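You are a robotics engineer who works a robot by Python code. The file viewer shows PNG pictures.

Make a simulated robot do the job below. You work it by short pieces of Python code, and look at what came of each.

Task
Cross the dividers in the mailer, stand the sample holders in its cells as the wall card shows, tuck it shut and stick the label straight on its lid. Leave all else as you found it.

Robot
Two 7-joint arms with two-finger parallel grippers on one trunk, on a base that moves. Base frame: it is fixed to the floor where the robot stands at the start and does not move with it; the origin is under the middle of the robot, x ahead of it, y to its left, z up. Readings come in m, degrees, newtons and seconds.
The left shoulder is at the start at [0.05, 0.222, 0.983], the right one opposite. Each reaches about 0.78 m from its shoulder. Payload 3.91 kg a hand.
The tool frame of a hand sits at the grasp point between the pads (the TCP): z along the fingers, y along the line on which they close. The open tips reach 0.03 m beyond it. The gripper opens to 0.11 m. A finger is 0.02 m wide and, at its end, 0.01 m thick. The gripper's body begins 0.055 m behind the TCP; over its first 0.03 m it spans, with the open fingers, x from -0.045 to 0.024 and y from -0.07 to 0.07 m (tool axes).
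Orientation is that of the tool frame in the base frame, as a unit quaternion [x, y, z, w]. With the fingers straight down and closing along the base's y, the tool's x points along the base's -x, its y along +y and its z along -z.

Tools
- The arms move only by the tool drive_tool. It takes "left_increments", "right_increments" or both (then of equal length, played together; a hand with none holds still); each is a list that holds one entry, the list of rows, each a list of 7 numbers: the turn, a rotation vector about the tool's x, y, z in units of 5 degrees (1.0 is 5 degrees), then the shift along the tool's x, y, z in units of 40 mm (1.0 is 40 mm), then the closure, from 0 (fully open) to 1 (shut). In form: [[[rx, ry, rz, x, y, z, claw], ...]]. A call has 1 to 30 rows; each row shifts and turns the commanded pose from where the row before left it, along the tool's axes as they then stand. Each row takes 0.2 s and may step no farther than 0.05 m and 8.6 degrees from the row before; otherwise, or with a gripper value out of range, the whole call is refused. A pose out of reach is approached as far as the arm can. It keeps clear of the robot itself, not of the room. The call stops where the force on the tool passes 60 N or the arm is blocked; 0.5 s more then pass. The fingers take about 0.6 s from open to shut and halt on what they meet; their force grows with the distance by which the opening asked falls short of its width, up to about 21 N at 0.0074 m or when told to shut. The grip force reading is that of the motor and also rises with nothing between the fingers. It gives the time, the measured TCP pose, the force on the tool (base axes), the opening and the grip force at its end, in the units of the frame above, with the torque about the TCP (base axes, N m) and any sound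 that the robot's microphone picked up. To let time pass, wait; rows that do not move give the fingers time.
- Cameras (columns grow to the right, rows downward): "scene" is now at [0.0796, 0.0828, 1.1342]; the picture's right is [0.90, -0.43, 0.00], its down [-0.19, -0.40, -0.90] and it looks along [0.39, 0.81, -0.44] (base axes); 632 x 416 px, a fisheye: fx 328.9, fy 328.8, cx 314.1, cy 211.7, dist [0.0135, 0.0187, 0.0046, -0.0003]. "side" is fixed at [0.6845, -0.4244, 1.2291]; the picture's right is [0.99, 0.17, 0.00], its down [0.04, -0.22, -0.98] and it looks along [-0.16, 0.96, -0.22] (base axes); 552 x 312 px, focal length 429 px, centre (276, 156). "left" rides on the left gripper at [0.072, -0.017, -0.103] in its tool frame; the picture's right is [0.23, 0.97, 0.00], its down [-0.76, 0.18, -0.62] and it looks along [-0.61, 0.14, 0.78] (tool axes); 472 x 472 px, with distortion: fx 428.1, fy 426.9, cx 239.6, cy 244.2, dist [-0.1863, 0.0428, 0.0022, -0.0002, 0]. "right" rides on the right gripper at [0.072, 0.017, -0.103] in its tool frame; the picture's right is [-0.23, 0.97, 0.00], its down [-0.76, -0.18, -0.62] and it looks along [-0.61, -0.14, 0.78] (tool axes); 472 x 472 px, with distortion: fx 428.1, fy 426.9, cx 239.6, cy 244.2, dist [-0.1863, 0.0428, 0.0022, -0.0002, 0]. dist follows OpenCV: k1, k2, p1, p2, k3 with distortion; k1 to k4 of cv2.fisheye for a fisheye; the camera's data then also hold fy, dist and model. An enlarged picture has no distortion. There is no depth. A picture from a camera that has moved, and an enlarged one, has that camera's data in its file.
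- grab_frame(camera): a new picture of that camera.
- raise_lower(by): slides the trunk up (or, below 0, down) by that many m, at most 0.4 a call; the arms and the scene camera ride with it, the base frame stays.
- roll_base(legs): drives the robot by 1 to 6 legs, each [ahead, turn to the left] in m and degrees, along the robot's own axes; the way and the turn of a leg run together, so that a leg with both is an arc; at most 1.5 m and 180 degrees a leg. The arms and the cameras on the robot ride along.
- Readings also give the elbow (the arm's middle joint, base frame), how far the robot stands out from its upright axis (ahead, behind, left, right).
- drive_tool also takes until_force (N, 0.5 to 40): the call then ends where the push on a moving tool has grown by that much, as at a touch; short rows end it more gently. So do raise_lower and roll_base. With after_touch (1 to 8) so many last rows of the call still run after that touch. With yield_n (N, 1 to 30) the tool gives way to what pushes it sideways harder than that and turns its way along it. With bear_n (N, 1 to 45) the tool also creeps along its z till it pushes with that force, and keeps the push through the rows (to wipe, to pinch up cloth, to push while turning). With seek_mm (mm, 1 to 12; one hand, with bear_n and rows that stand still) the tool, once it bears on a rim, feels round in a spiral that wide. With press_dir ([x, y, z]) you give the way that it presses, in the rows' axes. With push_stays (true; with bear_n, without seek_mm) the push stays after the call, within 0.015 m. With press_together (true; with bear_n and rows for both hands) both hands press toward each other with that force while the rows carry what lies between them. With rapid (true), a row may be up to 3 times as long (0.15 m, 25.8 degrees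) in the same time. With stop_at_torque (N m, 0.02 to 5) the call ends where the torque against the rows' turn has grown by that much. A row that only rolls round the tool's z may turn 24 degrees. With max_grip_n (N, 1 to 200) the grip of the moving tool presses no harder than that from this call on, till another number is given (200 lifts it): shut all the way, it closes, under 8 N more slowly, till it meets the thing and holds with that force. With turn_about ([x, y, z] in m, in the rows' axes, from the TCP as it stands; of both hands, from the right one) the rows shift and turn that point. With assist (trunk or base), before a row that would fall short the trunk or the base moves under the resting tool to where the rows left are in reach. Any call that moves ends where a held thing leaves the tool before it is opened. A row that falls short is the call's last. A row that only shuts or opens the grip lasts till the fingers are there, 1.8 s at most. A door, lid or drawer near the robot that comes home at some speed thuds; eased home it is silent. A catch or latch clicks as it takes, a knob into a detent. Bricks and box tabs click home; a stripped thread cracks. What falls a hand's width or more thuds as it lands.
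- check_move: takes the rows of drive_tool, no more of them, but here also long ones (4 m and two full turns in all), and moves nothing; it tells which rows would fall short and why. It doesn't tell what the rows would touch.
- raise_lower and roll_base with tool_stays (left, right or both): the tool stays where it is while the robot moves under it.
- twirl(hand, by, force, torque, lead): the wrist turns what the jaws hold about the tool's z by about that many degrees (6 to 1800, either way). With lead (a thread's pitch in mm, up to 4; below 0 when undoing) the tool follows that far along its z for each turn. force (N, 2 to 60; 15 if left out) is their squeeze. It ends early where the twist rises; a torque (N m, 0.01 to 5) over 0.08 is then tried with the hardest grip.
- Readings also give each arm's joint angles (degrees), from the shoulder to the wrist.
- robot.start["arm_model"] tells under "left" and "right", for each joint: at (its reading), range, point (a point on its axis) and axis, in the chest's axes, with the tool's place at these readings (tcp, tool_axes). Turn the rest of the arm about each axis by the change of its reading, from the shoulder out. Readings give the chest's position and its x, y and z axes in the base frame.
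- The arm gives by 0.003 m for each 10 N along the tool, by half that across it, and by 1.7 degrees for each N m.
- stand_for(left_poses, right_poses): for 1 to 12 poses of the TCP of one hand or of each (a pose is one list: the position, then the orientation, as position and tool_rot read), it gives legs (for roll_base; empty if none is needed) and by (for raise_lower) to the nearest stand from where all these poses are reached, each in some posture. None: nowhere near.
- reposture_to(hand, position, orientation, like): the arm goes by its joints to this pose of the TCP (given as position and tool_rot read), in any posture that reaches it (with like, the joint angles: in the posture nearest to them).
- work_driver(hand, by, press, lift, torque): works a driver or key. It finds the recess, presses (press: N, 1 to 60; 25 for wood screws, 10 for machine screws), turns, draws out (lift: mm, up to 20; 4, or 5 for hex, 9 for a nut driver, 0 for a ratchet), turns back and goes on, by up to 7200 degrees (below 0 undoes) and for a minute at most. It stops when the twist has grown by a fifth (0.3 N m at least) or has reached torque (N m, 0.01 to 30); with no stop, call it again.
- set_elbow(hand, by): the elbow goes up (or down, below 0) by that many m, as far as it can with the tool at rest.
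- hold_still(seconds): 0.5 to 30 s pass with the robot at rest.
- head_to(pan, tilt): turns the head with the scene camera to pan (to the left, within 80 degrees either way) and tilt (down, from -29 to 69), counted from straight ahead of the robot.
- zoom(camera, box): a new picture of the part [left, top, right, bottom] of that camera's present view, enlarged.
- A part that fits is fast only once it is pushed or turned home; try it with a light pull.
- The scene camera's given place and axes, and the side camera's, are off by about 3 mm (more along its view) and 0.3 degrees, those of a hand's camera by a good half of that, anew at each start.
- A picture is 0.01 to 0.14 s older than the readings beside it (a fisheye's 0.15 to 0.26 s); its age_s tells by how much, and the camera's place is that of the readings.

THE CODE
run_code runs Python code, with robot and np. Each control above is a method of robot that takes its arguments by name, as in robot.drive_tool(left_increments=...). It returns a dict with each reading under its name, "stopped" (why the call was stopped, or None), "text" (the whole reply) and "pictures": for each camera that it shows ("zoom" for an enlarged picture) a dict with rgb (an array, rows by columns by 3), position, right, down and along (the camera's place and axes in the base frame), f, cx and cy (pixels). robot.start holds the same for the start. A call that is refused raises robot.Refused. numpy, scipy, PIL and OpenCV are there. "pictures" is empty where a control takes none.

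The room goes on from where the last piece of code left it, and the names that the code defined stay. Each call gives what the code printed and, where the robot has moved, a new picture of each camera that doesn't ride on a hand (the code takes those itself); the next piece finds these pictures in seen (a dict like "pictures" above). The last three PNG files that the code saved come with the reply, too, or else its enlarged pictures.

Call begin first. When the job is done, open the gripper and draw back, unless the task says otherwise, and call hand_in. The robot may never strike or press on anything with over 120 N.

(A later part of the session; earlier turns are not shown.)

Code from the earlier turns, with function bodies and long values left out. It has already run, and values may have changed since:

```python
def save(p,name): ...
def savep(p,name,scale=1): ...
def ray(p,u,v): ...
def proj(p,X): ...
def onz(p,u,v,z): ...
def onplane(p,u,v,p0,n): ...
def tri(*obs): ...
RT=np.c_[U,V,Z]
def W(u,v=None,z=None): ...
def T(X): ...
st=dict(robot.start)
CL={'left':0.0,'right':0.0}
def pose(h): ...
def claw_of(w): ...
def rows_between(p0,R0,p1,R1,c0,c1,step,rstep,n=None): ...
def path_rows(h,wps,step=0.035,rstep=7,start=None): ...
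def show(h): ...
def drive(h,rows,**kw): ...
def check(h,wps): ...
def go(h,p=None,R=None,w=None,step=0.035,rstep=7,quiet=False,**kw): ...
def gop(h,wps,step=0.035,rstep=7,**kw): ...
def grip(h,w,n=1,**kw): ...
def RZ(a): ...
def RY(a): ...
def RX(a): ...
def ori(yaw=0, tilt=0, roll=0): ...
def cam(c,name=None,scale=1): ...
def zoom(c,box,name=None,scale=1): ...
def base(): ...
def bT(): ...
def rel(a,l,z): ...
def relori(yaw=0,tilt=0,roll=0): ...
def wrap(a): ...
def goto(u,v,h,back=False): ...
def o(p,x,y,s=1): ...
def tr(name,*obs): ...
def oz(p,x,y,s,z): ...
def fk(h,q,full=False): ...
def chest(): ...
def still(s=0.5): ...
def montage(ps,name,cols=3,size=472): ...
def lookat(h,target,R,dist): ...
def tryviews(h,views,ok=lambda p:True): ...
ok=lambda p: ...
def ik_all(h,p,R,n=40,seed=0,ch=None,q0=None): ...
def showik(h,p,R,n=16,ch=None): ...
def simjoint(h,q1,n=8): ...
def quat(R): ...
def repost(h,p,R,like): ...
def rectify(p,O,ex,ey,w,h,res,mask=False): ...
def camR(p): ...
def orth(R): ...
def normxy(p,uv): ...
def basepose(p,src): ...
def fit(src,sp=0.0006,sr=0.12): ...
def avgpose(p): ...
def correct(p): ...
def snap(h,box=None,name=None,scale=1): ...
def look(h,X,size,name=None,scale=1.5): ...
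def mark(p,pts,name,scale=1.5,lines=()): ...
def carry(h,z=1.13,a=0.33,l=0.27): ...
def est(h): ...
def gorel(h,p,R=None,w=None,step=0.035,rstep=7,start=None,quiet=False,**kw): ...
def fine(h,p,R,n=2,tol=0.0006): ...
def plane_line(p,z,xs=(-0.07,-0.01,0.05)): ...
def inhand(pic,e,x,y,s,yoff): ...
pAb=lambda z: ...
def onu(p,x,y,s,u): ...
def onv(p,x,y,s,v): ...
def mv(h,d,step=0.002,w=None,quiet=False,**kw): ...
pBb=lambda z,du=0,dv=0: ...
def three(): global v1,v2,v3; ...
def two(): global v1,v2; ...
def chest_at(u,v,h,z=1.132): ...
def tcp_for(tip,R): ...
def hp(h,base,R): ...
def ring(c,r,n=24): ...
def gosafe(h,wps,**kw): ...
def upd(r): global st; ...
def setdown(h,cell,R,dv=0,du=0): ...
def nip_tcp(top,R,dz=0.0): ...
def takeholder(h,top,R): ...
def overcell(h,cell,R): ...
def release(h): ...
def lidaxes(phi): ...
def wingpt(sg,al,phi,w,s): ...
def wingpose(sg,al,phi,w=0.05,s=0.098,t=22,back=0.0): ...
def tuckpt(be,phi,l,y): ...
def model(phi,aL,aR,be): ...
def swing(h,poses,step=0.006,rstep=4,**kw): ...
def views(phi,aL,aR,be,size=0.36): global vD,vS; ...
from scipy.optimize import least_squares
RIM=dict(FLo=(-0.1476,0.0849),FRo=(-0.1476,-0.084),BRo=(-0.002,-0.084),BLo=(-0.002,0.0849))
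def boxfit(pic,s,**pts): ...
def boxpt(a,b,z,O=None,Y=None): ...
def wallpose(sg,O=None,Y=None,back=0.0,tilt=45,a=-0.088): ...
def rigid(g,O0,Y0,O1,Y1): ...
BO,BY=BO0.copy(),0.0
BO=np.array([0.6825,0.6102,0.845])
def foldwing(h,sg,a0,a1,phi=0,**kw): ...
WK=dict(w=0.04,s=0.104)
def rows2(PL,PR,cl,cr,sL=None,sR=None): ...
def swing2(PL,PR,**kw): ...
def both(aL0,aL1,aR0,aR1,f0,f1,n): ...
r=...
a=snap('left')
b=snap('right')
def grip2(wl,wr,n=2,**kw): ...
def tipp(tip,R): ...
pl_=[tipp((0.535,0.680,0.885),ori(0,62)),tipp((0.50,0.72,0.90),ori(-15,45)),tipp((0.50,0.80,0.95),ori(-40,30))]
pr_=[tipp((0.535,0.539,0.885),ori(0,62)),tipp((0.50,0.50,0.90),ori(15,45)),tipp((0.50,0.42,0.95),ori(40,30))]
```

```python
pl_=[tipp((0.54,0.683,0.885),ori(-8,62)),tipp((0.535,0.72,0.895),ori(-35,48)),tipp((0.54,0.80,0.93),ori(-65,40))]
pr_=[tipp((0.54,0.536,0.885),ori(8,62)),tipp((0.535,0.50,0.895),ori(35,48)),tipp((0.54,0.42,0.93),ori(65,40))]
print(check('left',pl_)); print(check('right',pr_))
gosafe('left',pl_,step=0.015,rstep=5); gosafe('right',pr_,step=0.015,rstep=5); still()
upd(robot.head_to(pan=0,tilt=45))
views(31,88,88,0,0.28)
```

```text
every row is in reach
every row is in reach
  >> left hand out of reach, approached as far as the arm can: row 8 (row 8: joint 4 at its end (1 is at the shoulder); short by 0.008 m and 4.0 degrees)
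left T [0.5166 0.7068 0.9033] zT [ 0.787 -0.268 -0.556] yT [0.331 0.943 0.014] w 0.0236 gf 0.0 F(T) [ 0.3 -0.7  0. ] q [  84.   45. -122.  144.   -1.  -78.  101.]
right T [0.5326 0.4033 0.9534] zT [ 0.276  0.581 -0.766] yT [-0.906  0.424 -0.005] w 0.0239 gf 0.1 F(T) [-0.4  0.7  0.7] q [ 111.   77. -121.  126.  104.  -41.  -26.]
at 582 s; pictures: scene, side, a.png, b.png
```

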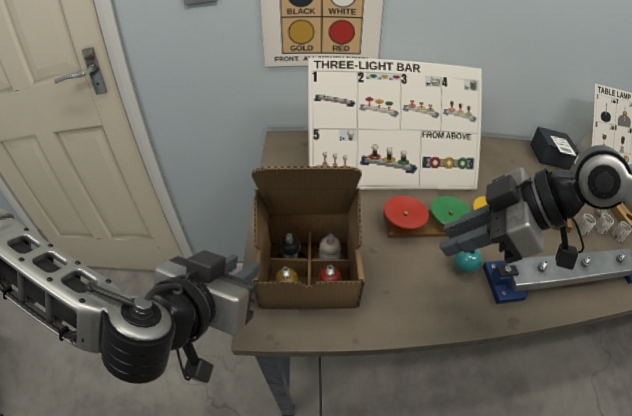

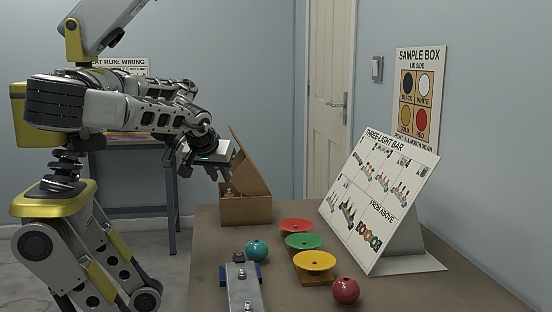

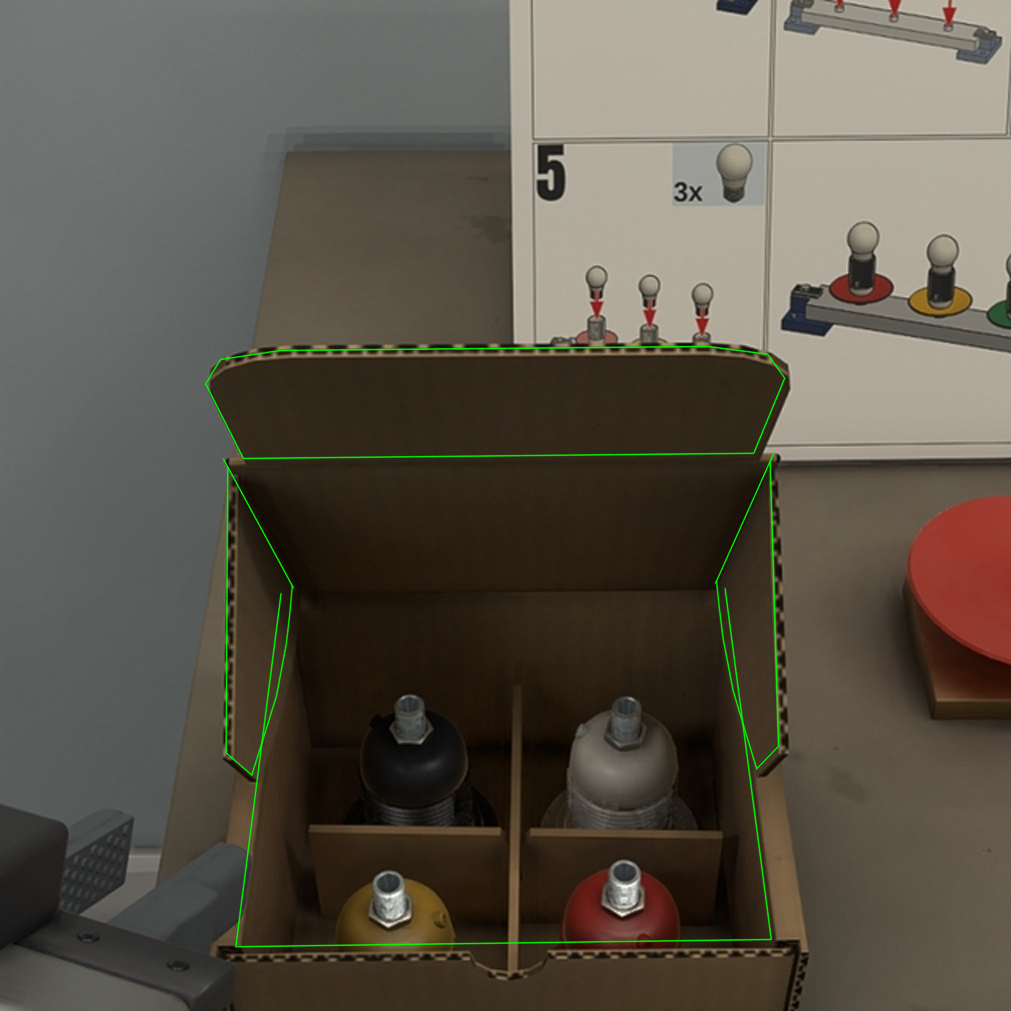

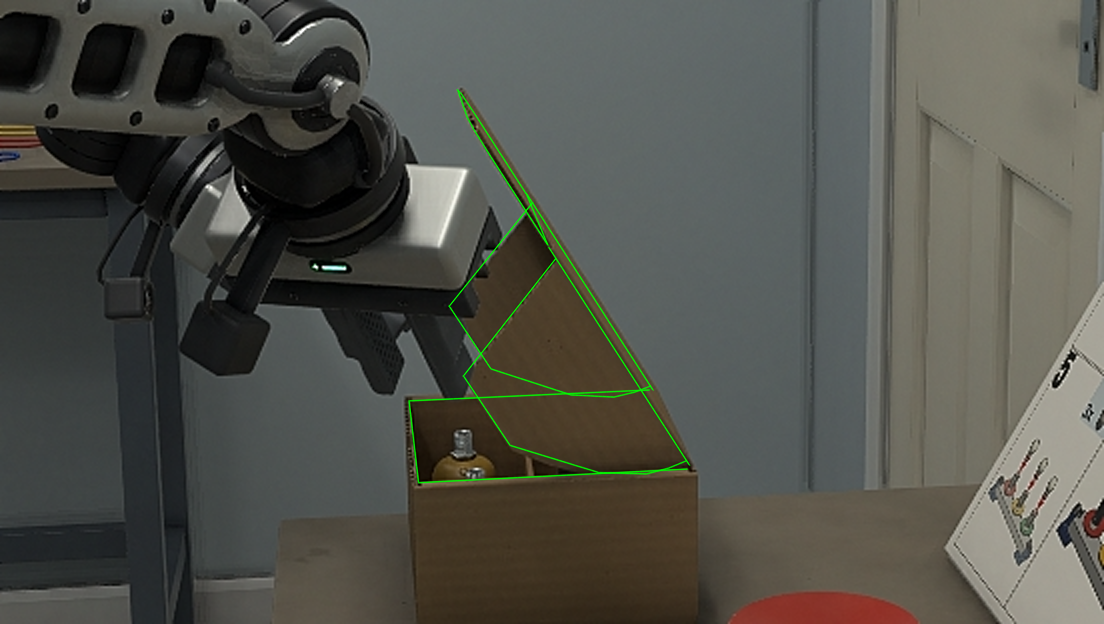

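```python
gosafe('left',[tipp((0.545,0.75,0.905),ori(-50,42)),tipp((0.54,0.80,0.96),ori(-55,25)),(*tipp((0.50,0.78,1.05),ori(-35,20)),1.0)],step=0.02,rstep=5,max_grip_n=200)
BO=np.array([0.683,0.6095,0.845])
def support(R,n,r=0.003):
    """offset (table frame) from the closed fingers' tip centre to the point that first meets a face with outward normal n"""
    A=RT.T@R; n=np.array(n,float); d=-n
    sx=np.clip(3*(d@A[:,0]),-1,1); sy=np.clip(3*(d@A[:,1]),-1,1)
    c=A[:,0]*sx*(0.010-r)+A[:,1]*sy*(0.010-r)-A[:,2]*r
    h=abs(d@A[:,0])*(0.010-r)+abs(d@A[:,1])*(0.010-r)-(d@A[:,2])*r+r
    return c+d*(h-c@d)
def lidpress(phi,s,R,y=-0.005,off=0.0):
    es,en,ev=lidaxes(phi); n=-en
    return tipp(BO+s*es+y*ev+n*(0.0015+off)-support(R,n),R)
def tuckpress(be,phi,l,R,y=0.003,off=0.0):
    es,en,ev=lidaxes(phi); b=np.radians(be); n=np.sin(b)*es-np.cos(b)*en
    return tipp(tuckpt(be,phi,l,y)+n*(0.0015+off)-support(R,n),R)
RP=ori(113,33); RL=ori(-35,20)
way=[(*tipp((0.60,0.42,0.97),ori(85,35)),1.0),tipp((0.69,0.48,0.95),RP),lidpress(31,0.055,RP,off=0.025),lidpress(31,0.055,RP,off=0.006)]
print(check('right',way+[lidpress(f,0.055,RP) for f in(40,50,60,70,90)]))
gosafe('right',way,step=0.02,rstep=6,max_grip_n=200); still()
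views(31,88,88,0,0.28)
```

```text
Traceback (most recent call last):
  File "code88", line 2, in <module>
    gosafe('left',[tipp((0.545,0.75,0.905),ori(-50,42)),tipp((0.54,0.80,0.96),ori(-55,25)),(*tipp((0.50,0.78,1.05),ori(-35,20)),1.0)],step=0.02,rstep=5,max_grip_n=200)
    ~~~~~~^^^^^^^^^^^^^^^^^^^^^^^^^^^^^^^^^^^^^^^^^^^^^^^^^^^^^^^^^^^^^^^^^^^^^^^^^^^^^^^^^^^^^^^^^^^^^^^^^^^^^^^^^^^^^^^^^^^^^^^^^^^^^^^^^^^^^^^^^^^^^^^^^^^^^^^^^^^^^
  File "code56", line 4, in gosafe
    if not c.startswith('every'): raise RuntimeError('NOT MOVED: '+c)
                                  ^^^^^^^^^^^^^^^^^^^^^^^^^^^^^^^^^^^
RuntimeError: NOT MOVED: left hand would fall short: row 1 (row 1: joint 4 at its end (1 is at the shoulder); short by 0.012 m and 6.0 degrees; another posture of the arm reaches the last pose; with assist the robot looks for a place from which the rows are in reach)
at 582 s; pictures: scene, side
```

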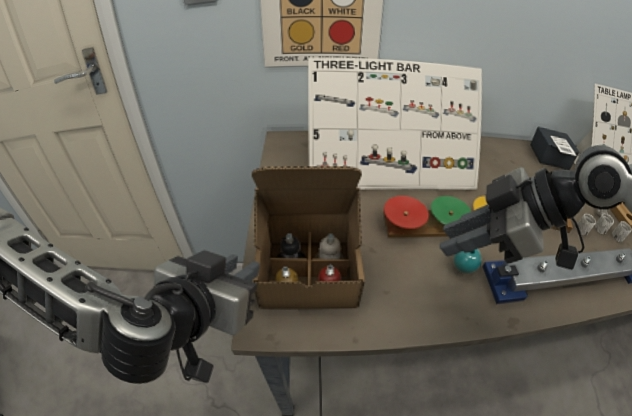

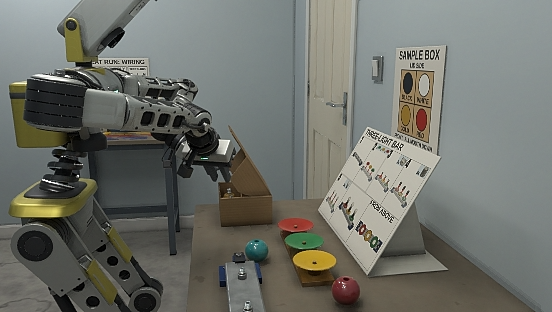

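```python
w1=[tipp((0.537,0.715,0.888),ori(-19,30)),tipp((0.535,0.78,0.92),ori(-35,20)),tipp((0.53,0.78,1.03),ori(-35,20))]
print(check('left',w1))
gosafe('left',w1,step=0.02,rstep=5); grip('left',0.0,3,max_grip_n=200)
BO=np.array([0.683,0.6095,0.845])
def support(R,n,r=0.003):
    A=RT.T@R; n=np.array(n,float); d=-n
    sx=np.clip(3*(d@A[:,0]),-1,1); sy=np.clip(3*(d@A[:,1]),-1,1)
    c=A[:,0]*sx*(0.010-r)+A[:,1]*sy*(0.010-r)-A[:,2]*r
    h=abs(d@A[:,0])*(0.010-r)+abs(d@A[:,1])*(0.010-r)-(d@A[:,2])*r+r
    return c+d*(h-c@d)
def lidpress(phi,s,R,y=-0.005,off=0.0):
    es,en,ev=lidaxes(phi); n=-en
    return tipp(BO+s*es+y*ev+n*(0.0015+off)-support(R,n),R)
def tuckpress(be,phi,l,R,y=0.003,off=0.0):
    es,en,ev=lidaxes(phi); b=np.radians(be); n=np.sin(b)*es-np.cos(b)*en
    return tipp(tuckpt(be,phi,l,y)+n*(0.0015+off)-support(R,n),R)
RP=ori(113,33); RL=ori(-35,20)
way=[(*tipp((0.60,0.42,0.97),ori(85,35)),1.0),tipp((0.69,0.48,0.95),RP),lidpress(31,0.055,RP,off=0.025),lidpress(31,0.055,RP,off=0.006)]
print(check('right',way+[lidpress(f,0.055,RP) for f in(40,50,60,70,90)]))
gosafe('right',way,step=0.02,rstep=6,max_grip_n=200); still()
views(31,88,88,0,0.28)
```

```text
every row is in reach
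left T [0.5213 0.7857 1.0596] zT [ 0.281 -0.19  -0.941] yT [0.574 0.819 0.006] w 0.0236 gf 0.0 F(T) [ 0.3 -0.6 -0.5] q [ 127.   61. -108.  130.  102.  -74.   34.]
left T [0.5216 0.7858 1.0594] zT [ 0.281 -0.19  -0.941] yT [0.574 0.819 0.006] w 0.0002 gf 16.8 F(T) [ 0.3  0.3 -0.5] q [ 127.   61. -108.  130.  102.  -74.   34.]
every row is in reach
right T [0.6742 0.5945 0.92  ] zT [-0.213  0.502 -0.838] yT [-0.92  -0.392 -0.001] w 0.0 gf 16.7 F(T) [-0.2  0.5  0.4] q [  91.   14. -106.   58.  133.  -69.  -82.]
at 591 s; pictures: scene, side, a.png, b.png
```

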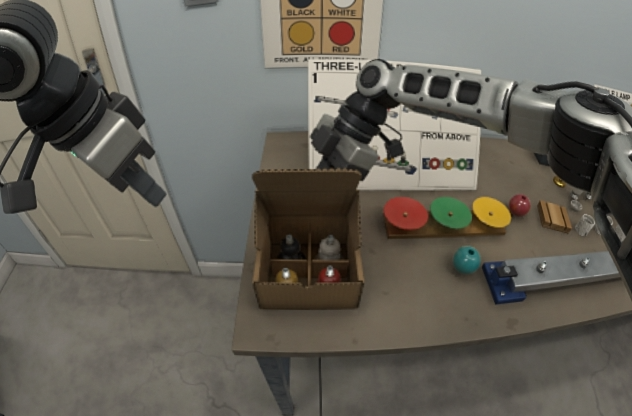

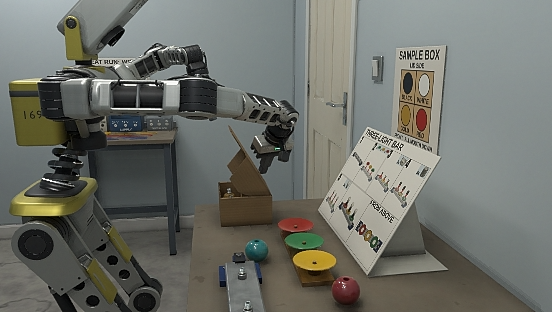

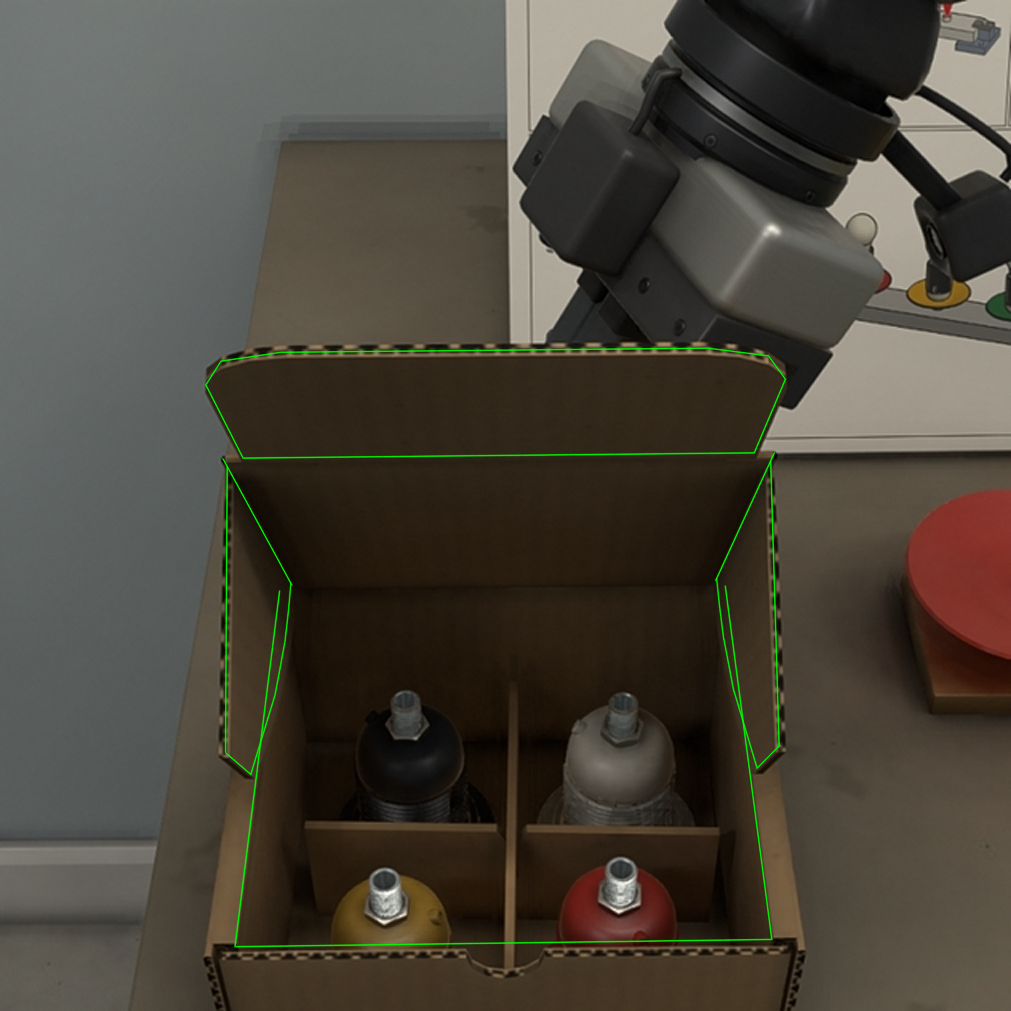

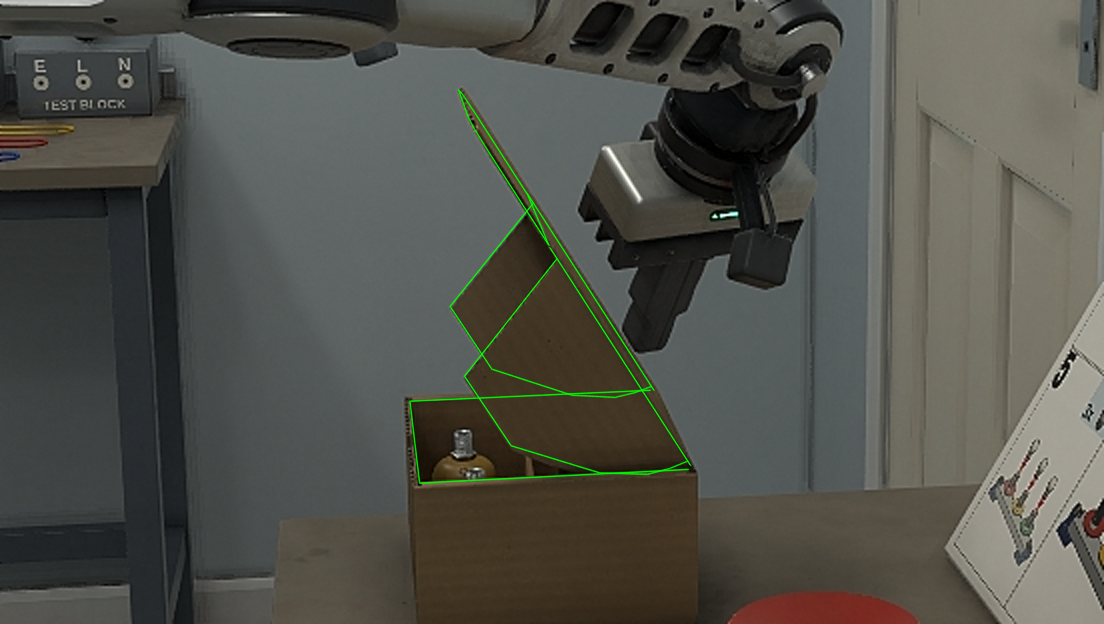

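```python
r=swing('right',[lidpress(f,0.055,RP) for f in np.arange(31,43,2)],step=0.003,until_force=6)
if not r['stopped']: r=swing('right',[lidpress(f,0.055,RP) for f in np.arange(44,53,2)],step=0.003,until_force=6)
views(52,88,88,0,0.28)
```

```text
right T [0.6637 0.5967 0.9135] zT [-0.218  0.503 -0.836] yT [-0.919 -0.395  0.002] w 0.0 gf 16.6 F(T) [1.2 0.5 1.5] q [  90.   16. -106.   61.  132.  -67.  -80.]
   F [1.01 0.24 0.77] Tq [-0.01  -0.028  0.01 ]
right T [0.6543 0.5966 0.9103] zT [-0.205  0.5   -0.842] yT [-0.922 -0.386 -0.004] w 0.0 gf 16.0 F(T) [ 1.6 -1.5  3.7] q [  90.   17. -107.   65.  131.  -65.  -78.]
   F [ 1.11 -1.19  3.46] Tq [-0.016  0.016  0.01 ]
at 596 s; pictures: scene, side, a.png, b.png
```

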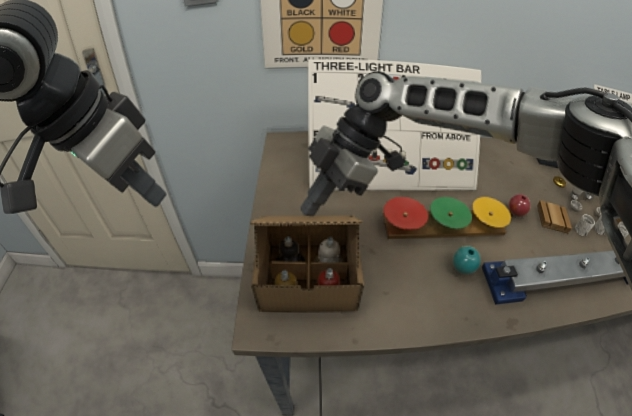

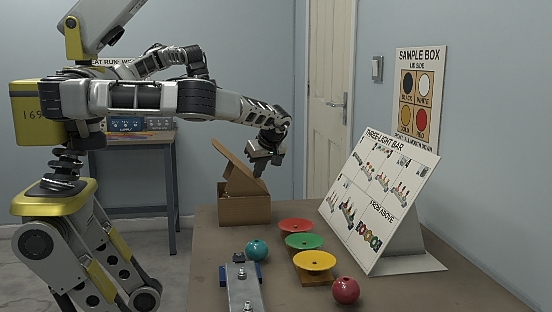

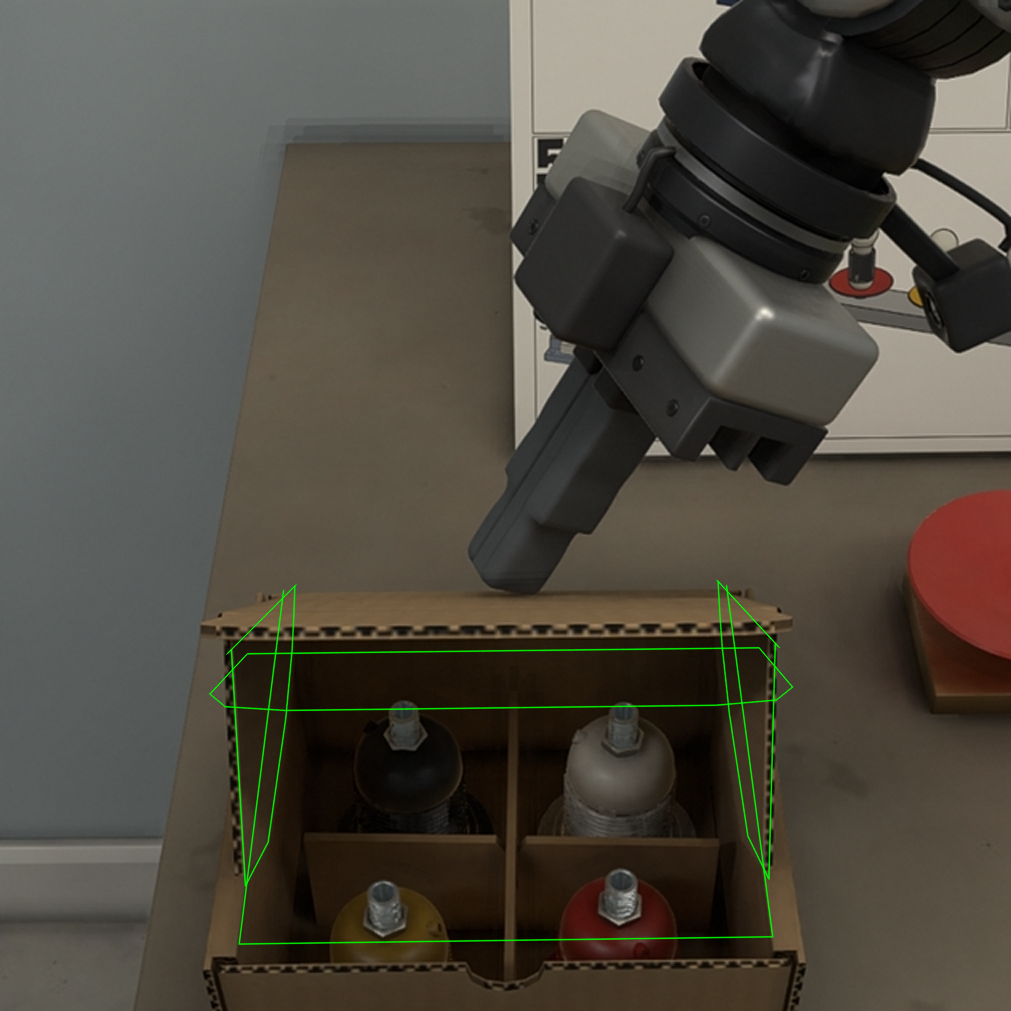

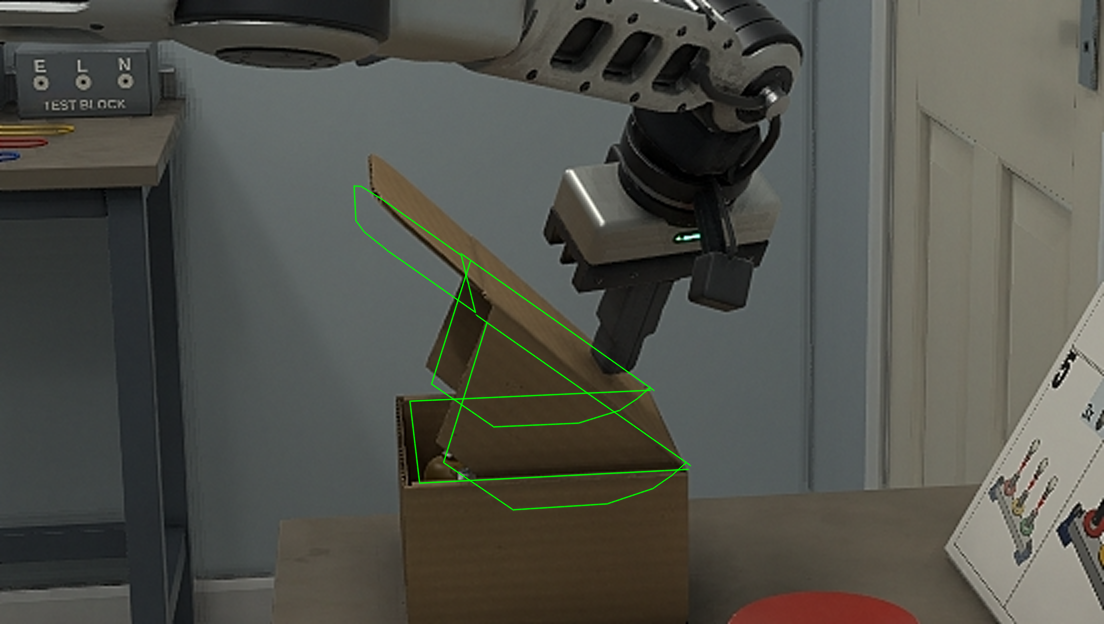

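```python
def feat(name,phi,be):
    if name in RIM: return boxpt(*RIM[name],0.844)
    if name=='lidR': return wingpt(-1,0,phi,0,0.141)
    if name=='lidL': return wingpt(1,0,phi,0,0.141)
    if name=='wR': return wingpt(-1,88.5,phi,0.0727,0.108)
    if name=='wL': return wingpt(1,88.5,phi,0.0727,0.108)
    if name=='tR': return tuckpt(be,phi,0.055,-0.067)
    if name=='tL': return tuckpt(be,phi,0.055,0.067)
    if name=='tM': return tuckpt(be,phi,0.075,0)
    if name=='tTR': return tuckpt(be,phi,0.075,-0.047)
    if name=='tTL': return tuckpt(be,phi,0.075,0.047)
PHI,BE=46,0
def fitall(S={},D={},extra=[]):
    global BO,BY,PHI,BE
    obs=[(vS,1.6,k,v) for k,v in S.items()]+[(vD,2,k,v) for k,v in D.items()]+extra
    x0=np.array([BO[0],BO[1],BY,PHI,BE])
    def f(x):
        global BO,BY
        BO=np.array([x[0],x[1],0.845]); BY=x[2]; r=[]
        for p,s,k,xy in obs:
            oo,d=ray(*o(p,*xy,s)); e=W(feat(k,x[3],x[4]))-oo; r+=list((e-d*(e@d))*1000)
        return np.r_[r,(x-x0)*[30,30,0.05,0.01,0.005]]
    s=least_squares(f,x0,x_scale=[.001,.001,1,1,1]); r=f(s.x); PHI,BE=s.x[3:]
    print('BO',BO,'yaw %.1f phi %.1f beta %.1f'%(BY,PHI,BE),'res',np.linalg.norm(r[:-5].reshape(-1,3),axis=1).round(1))
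fitall(dict(FLo=(205,959),FRo=(805,951),wL=(237,872),wR=(772,876),tM=(497,630)),dict(FRo=(401,486),BRo=(689,469),FLo=(396,397),lidR=(487,292),wR=(437,441),wL=(427,366),tTL=(373,155)))
pe,Re=est('right'); tip=T(pe+0.03*Re[:,2]); es,en,ev=lidaxes(PHI); c=tip+support(Re,-en)-BO; print('contact s',c@es,'off',-c@en-0.0015,'y',c@ev)
```

```text
BO [0.6803 0.6101 0.845 ] yaw -0.1 phi 47.3 beta -2.0 res [2.4 2.5 1.3 4.2 1.3 2.  3.5 0.2 3.  1.3 0.6 1.4]
contact s 0.053784191465392955 off -0.0008373747470869994 y -0.005547262124102839
at 596 s; pictures: none, as the robot has not moved
```

```python
def tuckgrip(be,phi,l=0.052,back=0.0,sx=1):
    es,en,ev=lidaxes(phi); b=np.radians(be); el=np.cos(b)*es+np.sin(b)*en
    z=-ev; x=sx*el; R=RT@np.c_[x,np.cross(z,x),z]
    return tipp(tuckpt(be,phi,l,0.067-0.013+back),R)
for sx in(1,-1):
    w=[tipp((0.53,0.76,1.02),ori(-75,50)),tuckgrip(-2,47,back=0.05,sx=sx)]+[tuckgrip(b,47,sx=sx) for b in(-2,25,50,75,100)]
    print(sx,check('left',w))
    for b in(0,100): print([q.round() for q in ik_all('left',*tuckgrip(b,47,sx=sx),n=10)])
```

```text
1 every row is in reach
[array([  18.,   43.,  -27.,  107.,  -50.,   58., -124.]), array([  38.,   57.,  -57.,  107.,  -23.,   46., -144.]), array([  95.,   55., -130.,  107.,   30.,   48.,  172.]), array([ 11.,  21.,  -5., 107., 108., -79.,  68.]), array([  91.,   57., -125.,  107., -154.,  -47.,   -5.])]
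[array([  86.,   45., -136.,   94., -142.,  -57., -120.]), array([ 44.,  53., -76.,  94., -11.,  50.,  96.]), array([  8.,   8.,   3.,  94.,  98., -92., -44.])]
-1 left hand would fall short: row 24, 25, 26, 27, 28 (row 24: joint 7 at its end (1 is at the shoulder); short by 0.008 m and 8.0 degrees; another posture of the arm reaches the last pose; with assist the robot looks for a place from which the rows are in reach)
[array([ 24.,  49., -37., 107., -41.,  53.,  50.]), array([ 49.,  60., -72., 107., -13.,  44.,  27.]), array([  15.,   37.,  -20.,  107.,  123.,  -63., -120.]), array([  11.,   10.,    3.,  107.,  100.,  -90., -109.])]
[array([ 20.,  43., -39.,  94., -42.,  59., -63.]), array([ 46.,  53., -79.,  94.,  -8.,  50., -86.]), array([ 16.,  38., -31.,  94., 131., -62., 122.]), array([  79.,   49., -125.,   94., -151.,  -53.,   67.])]
at 596 s; pictures: scene, side
```

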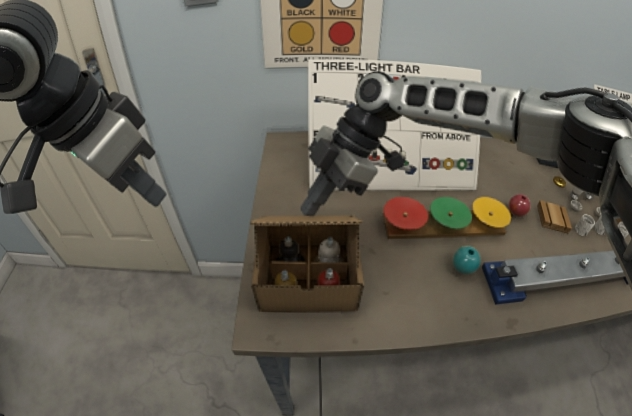

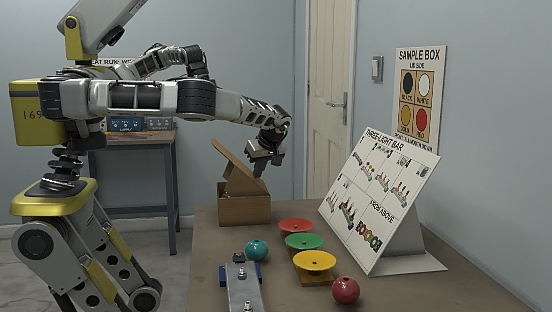

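```python
gosafe('left',[(*tipp((0.53,0.77,1.02),ori(-75,50)),claw_of(0.026)),tuckgrip(-2,47.3,back=0.10),tuckgrip(-2,47.3,back=0.03)],step=0.02,rstep=6)
fine('left',*tuckgrip(-2,47.3,back=0.03),1,0.001)
kL=snap('left'); mark(kL,[],'c.png',2,model(PHI,88.5,88.5,BE))
views(PHI,88.5,88.5,BE,0.28)
```

```text
left T [0.5427 0.7242 0.9794] zT [-0.001 -1.     0.005] yT [-0.705 -0.003 -0.709] w 0.0259 gf 0.0 F(T) [-1.1  0.6  0.8] q [ 25.  55. -38. 106. 147. -55.  46.]
fine err mm [-0.4 -0.3  1.1] deg [ 0.2  -0.23  0.1 ]
at 605 s; pictures: scene, side, c.png, a.png, b.png
```

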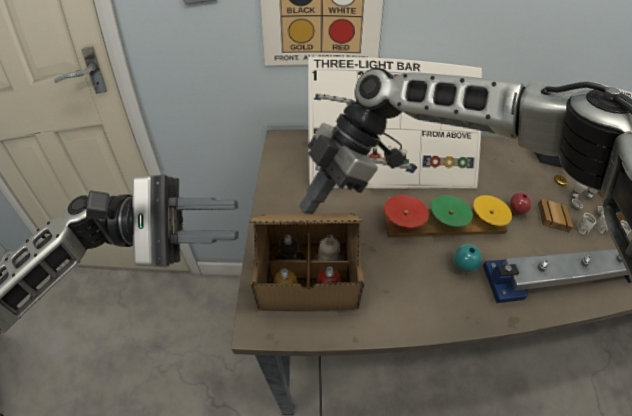

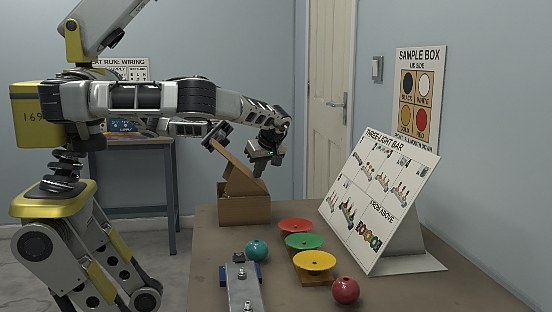

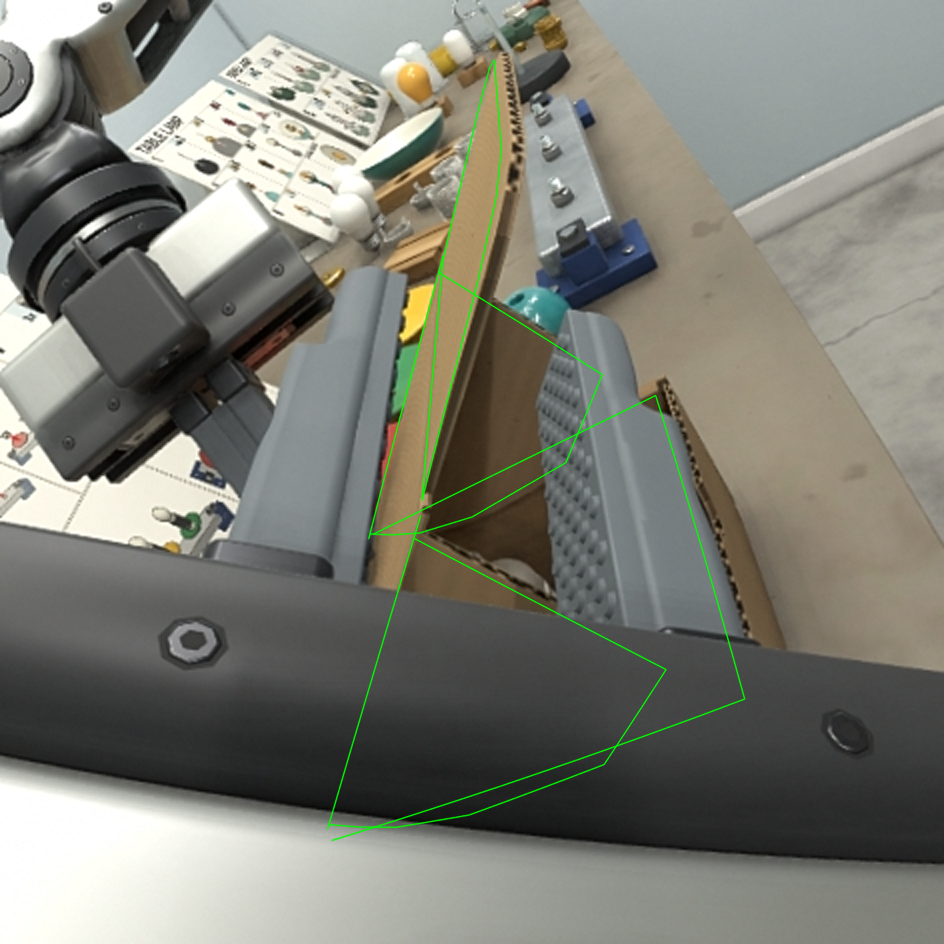

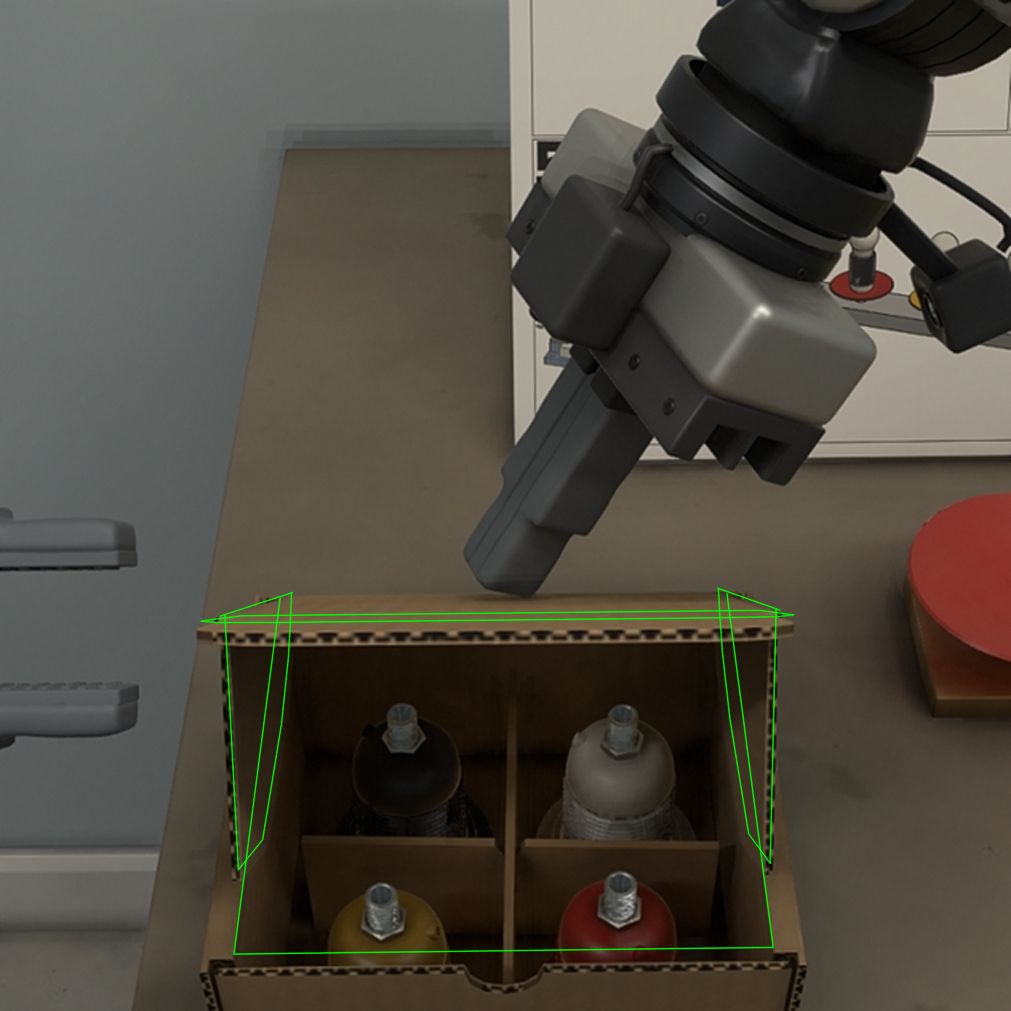

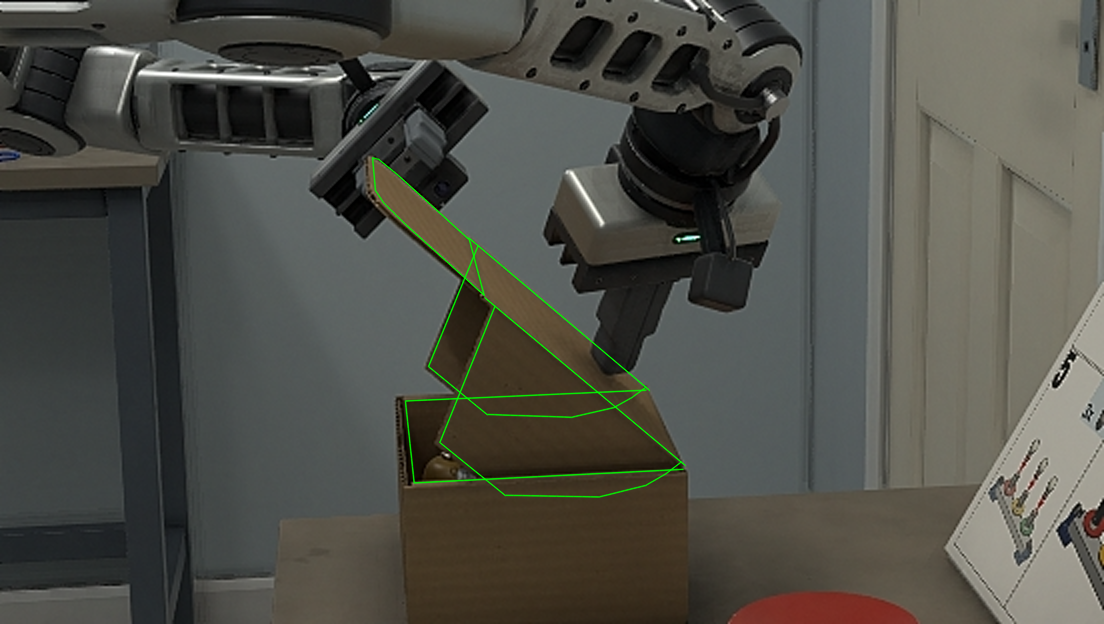

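```python
BO=np.array([0.6793,0.6101,0.845]); BY=0; PHI=47.3; BE=0
gorel('left',*tuckgrip(0,PHI),step=0.008,until_force=2)
fine('left',*tuckgrip(0,PHI),1,0.001)
grip('left',0.007,2); grip('left',0.0,4,max_grip_n=7); still()
def foldtuck(b0,b1):
    r=swing('left',[tuckgrip(b,PHI) for b in np.linspace(b0,b1,int(np.ceil(abs(b1-b0)/3.5))+1)[1:]],until_force=7)
    print('   right F',T(st['right_mean force']).round(2)); return r
r=foldtuck(0,35)
if not r['stopped']: r=foldtuck(35,70)
views(PHI,88.5,88.5,70,0.28)
```

```text
left T [0.5364 0.693  0.977 ] zT [ 0.006 -1.     0.001] yT [-0.678 -0.005 -0.735] w 0.0259 gf 0.1 F(T) [-0.8 -0.1 -0.2] q [ 25.  52. -39. 109. 142. -50.  48.]
fine err mm [-0.1  0.5  0.7] deg [-0.07  0.09  0.2 ]
left T [0.5374 0.6934 0.9756] zT [-0.003 -1.    -0.003] yT [-0.676  0.004 -0.737] w 0.0081 gf 0.0 F(T) [-0.4  0.8  0.1] q [ 26.  51. -39. 108. 142. -51.  48.]
left T [0.5373 0.6934 0.9756] zT [-0.003 -1.    -0.003] yT [-0.676  0.004 -0.737] w 0.0022 gf 6.9 F(T) [-0.3  0.2 -0.6] q [ 26.  51. -39. 108. 142. -51.  48.]
left T [0.525  0.695  0.9465] zT [ 0.    -1.     0.006] yT [-0.137 -0.006 -0.991] w 0.0039 gf 8.5 F(T) [-1.  -0.7  0.3] q [ 15.  46. -31. 108. 134. -56.  13.]
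   F [-0.06 -0.16 -0.09] Tq [ 0.011  0.186 -0.02 ]
   right F [ 0.32 -0.09 -0.14]
left T [0.5288 0.6929 0.9155] zT [-0.004 -1.    -0.   ] yT [ 0.462 -0.002 -0.887] w 0.0043 gf 6.1 F(T) [-2.8  1.9 -0.6] q [ 12.  39. -26. 102. 128. -62. -23.]
   F [-2.8   2.47 -0.08] Tq [-0.021  0.092 -0.02 ]
   right F [ 2.5  -1.37  1.52]
at 617 s; pictures: scene, side, a.png, b.png
```

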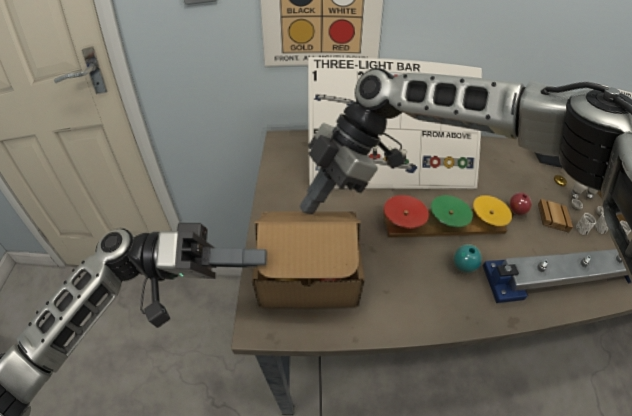

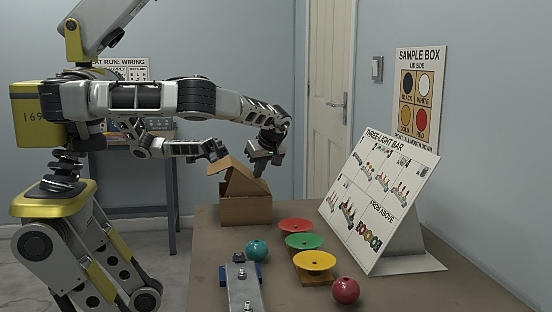

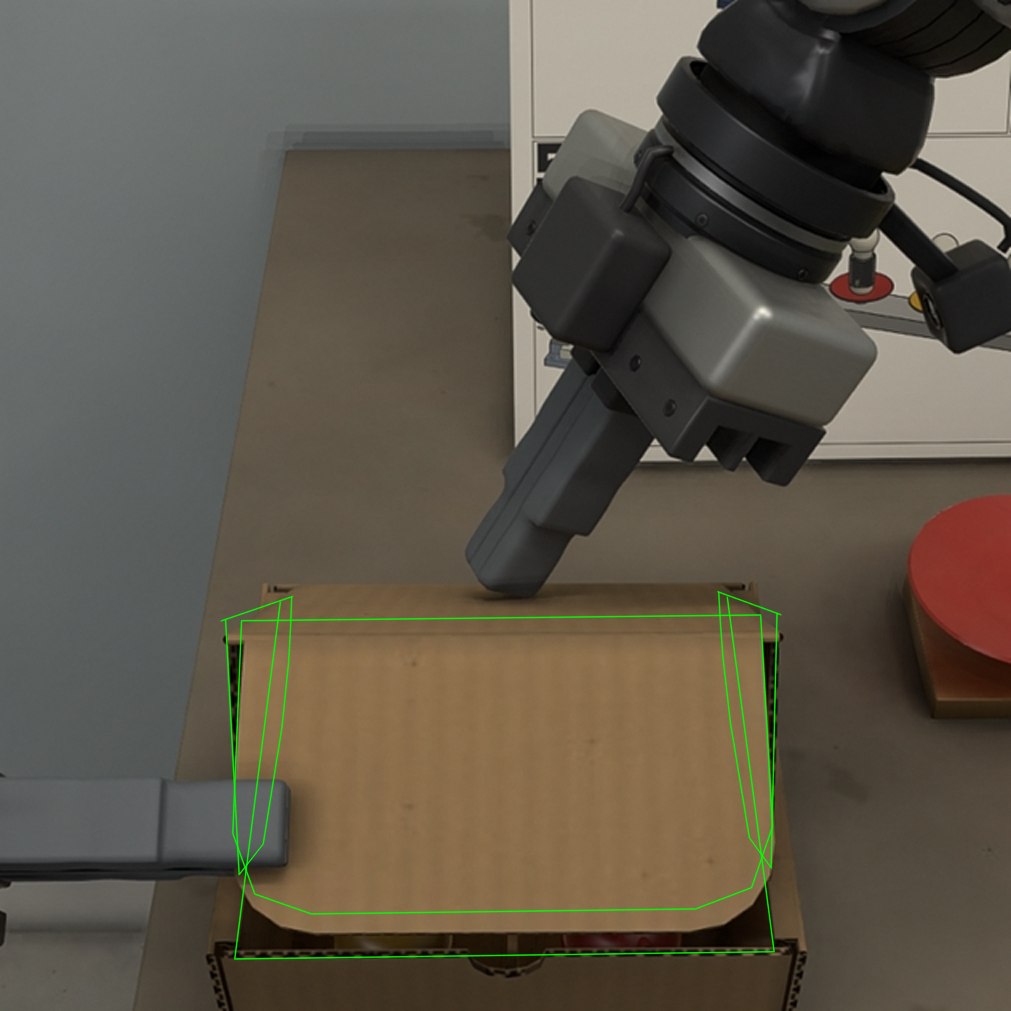

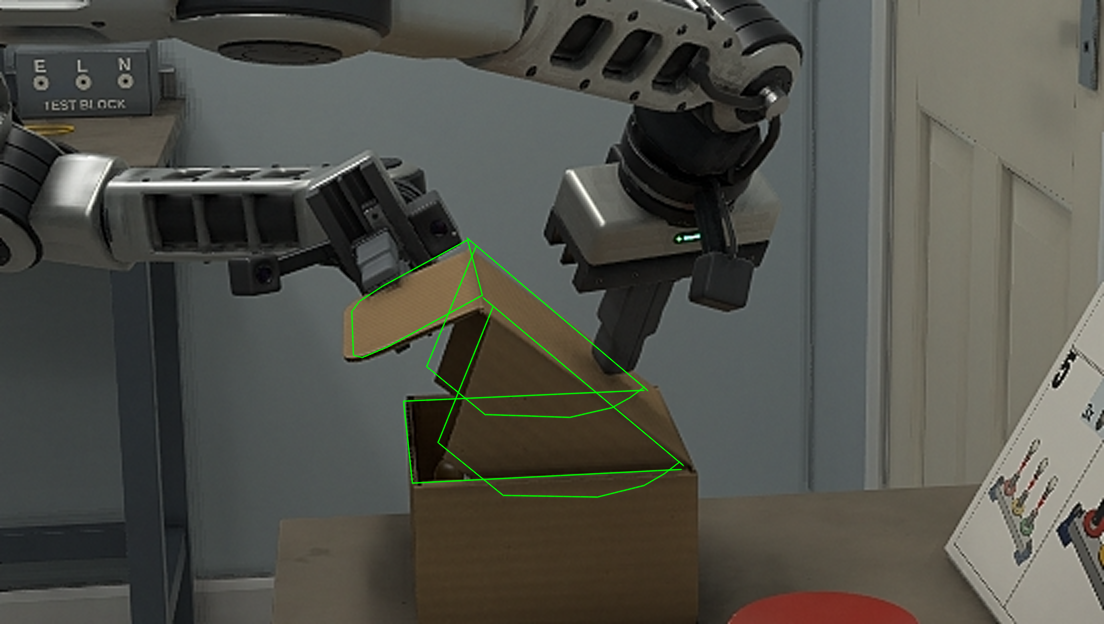

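```python
PHI,BE=50,62
fitall(dict(FLo=(207,943),FRo=(805,938),lidL=(226,637),lidR=(781,636),tM=(505,932)),dict(FRo=(415,486),BRo=(697,469),lidR=(484,309),wR=(445,456),wL=(435,380),tTR=(346,357)))
pe,Re=est('left'); tip=T(pe+0.03*Re[:,2]); print('tip',tip,'model',T(tuckgrip(BE,PHI)[0]+0.03*tuckgrip(BE,PHI)[1][:,2]))
grip('left',0.0,3,max_grip_n=15); still(); print(T(st['left_mean force']),T(st['right_mean force']))
views(PHI,88.5,88.5,BE,0.28)
```

```text
BO [0.6861 0.6096 0.845 ] yaw -0.1 phi 51.3 beta 60.7 res [2.8 2.4 0.6 0.8 2.3 0.9 2.6 1.3 2.3 1.2 0.9]
tip [0.5291 0.6631 0.916 ] model [0.5279 0.664  0.9136]
left T [0.5288 0.693  0.9159] zT [-0.    -1.    -0.005] yT [ 0.458  0.004 -0.889] w 0.0036 gf 10.9 F(T) [-0.4  0.6 -0.6] q [ 12.  39. -26. 102. 128. -61. -22.]
[-0.2534  0.2776  0.06  ] [ 1.1501 -0.745   2.77  ]
at 618 s; pictures: scene, side, a.png, b.png
```

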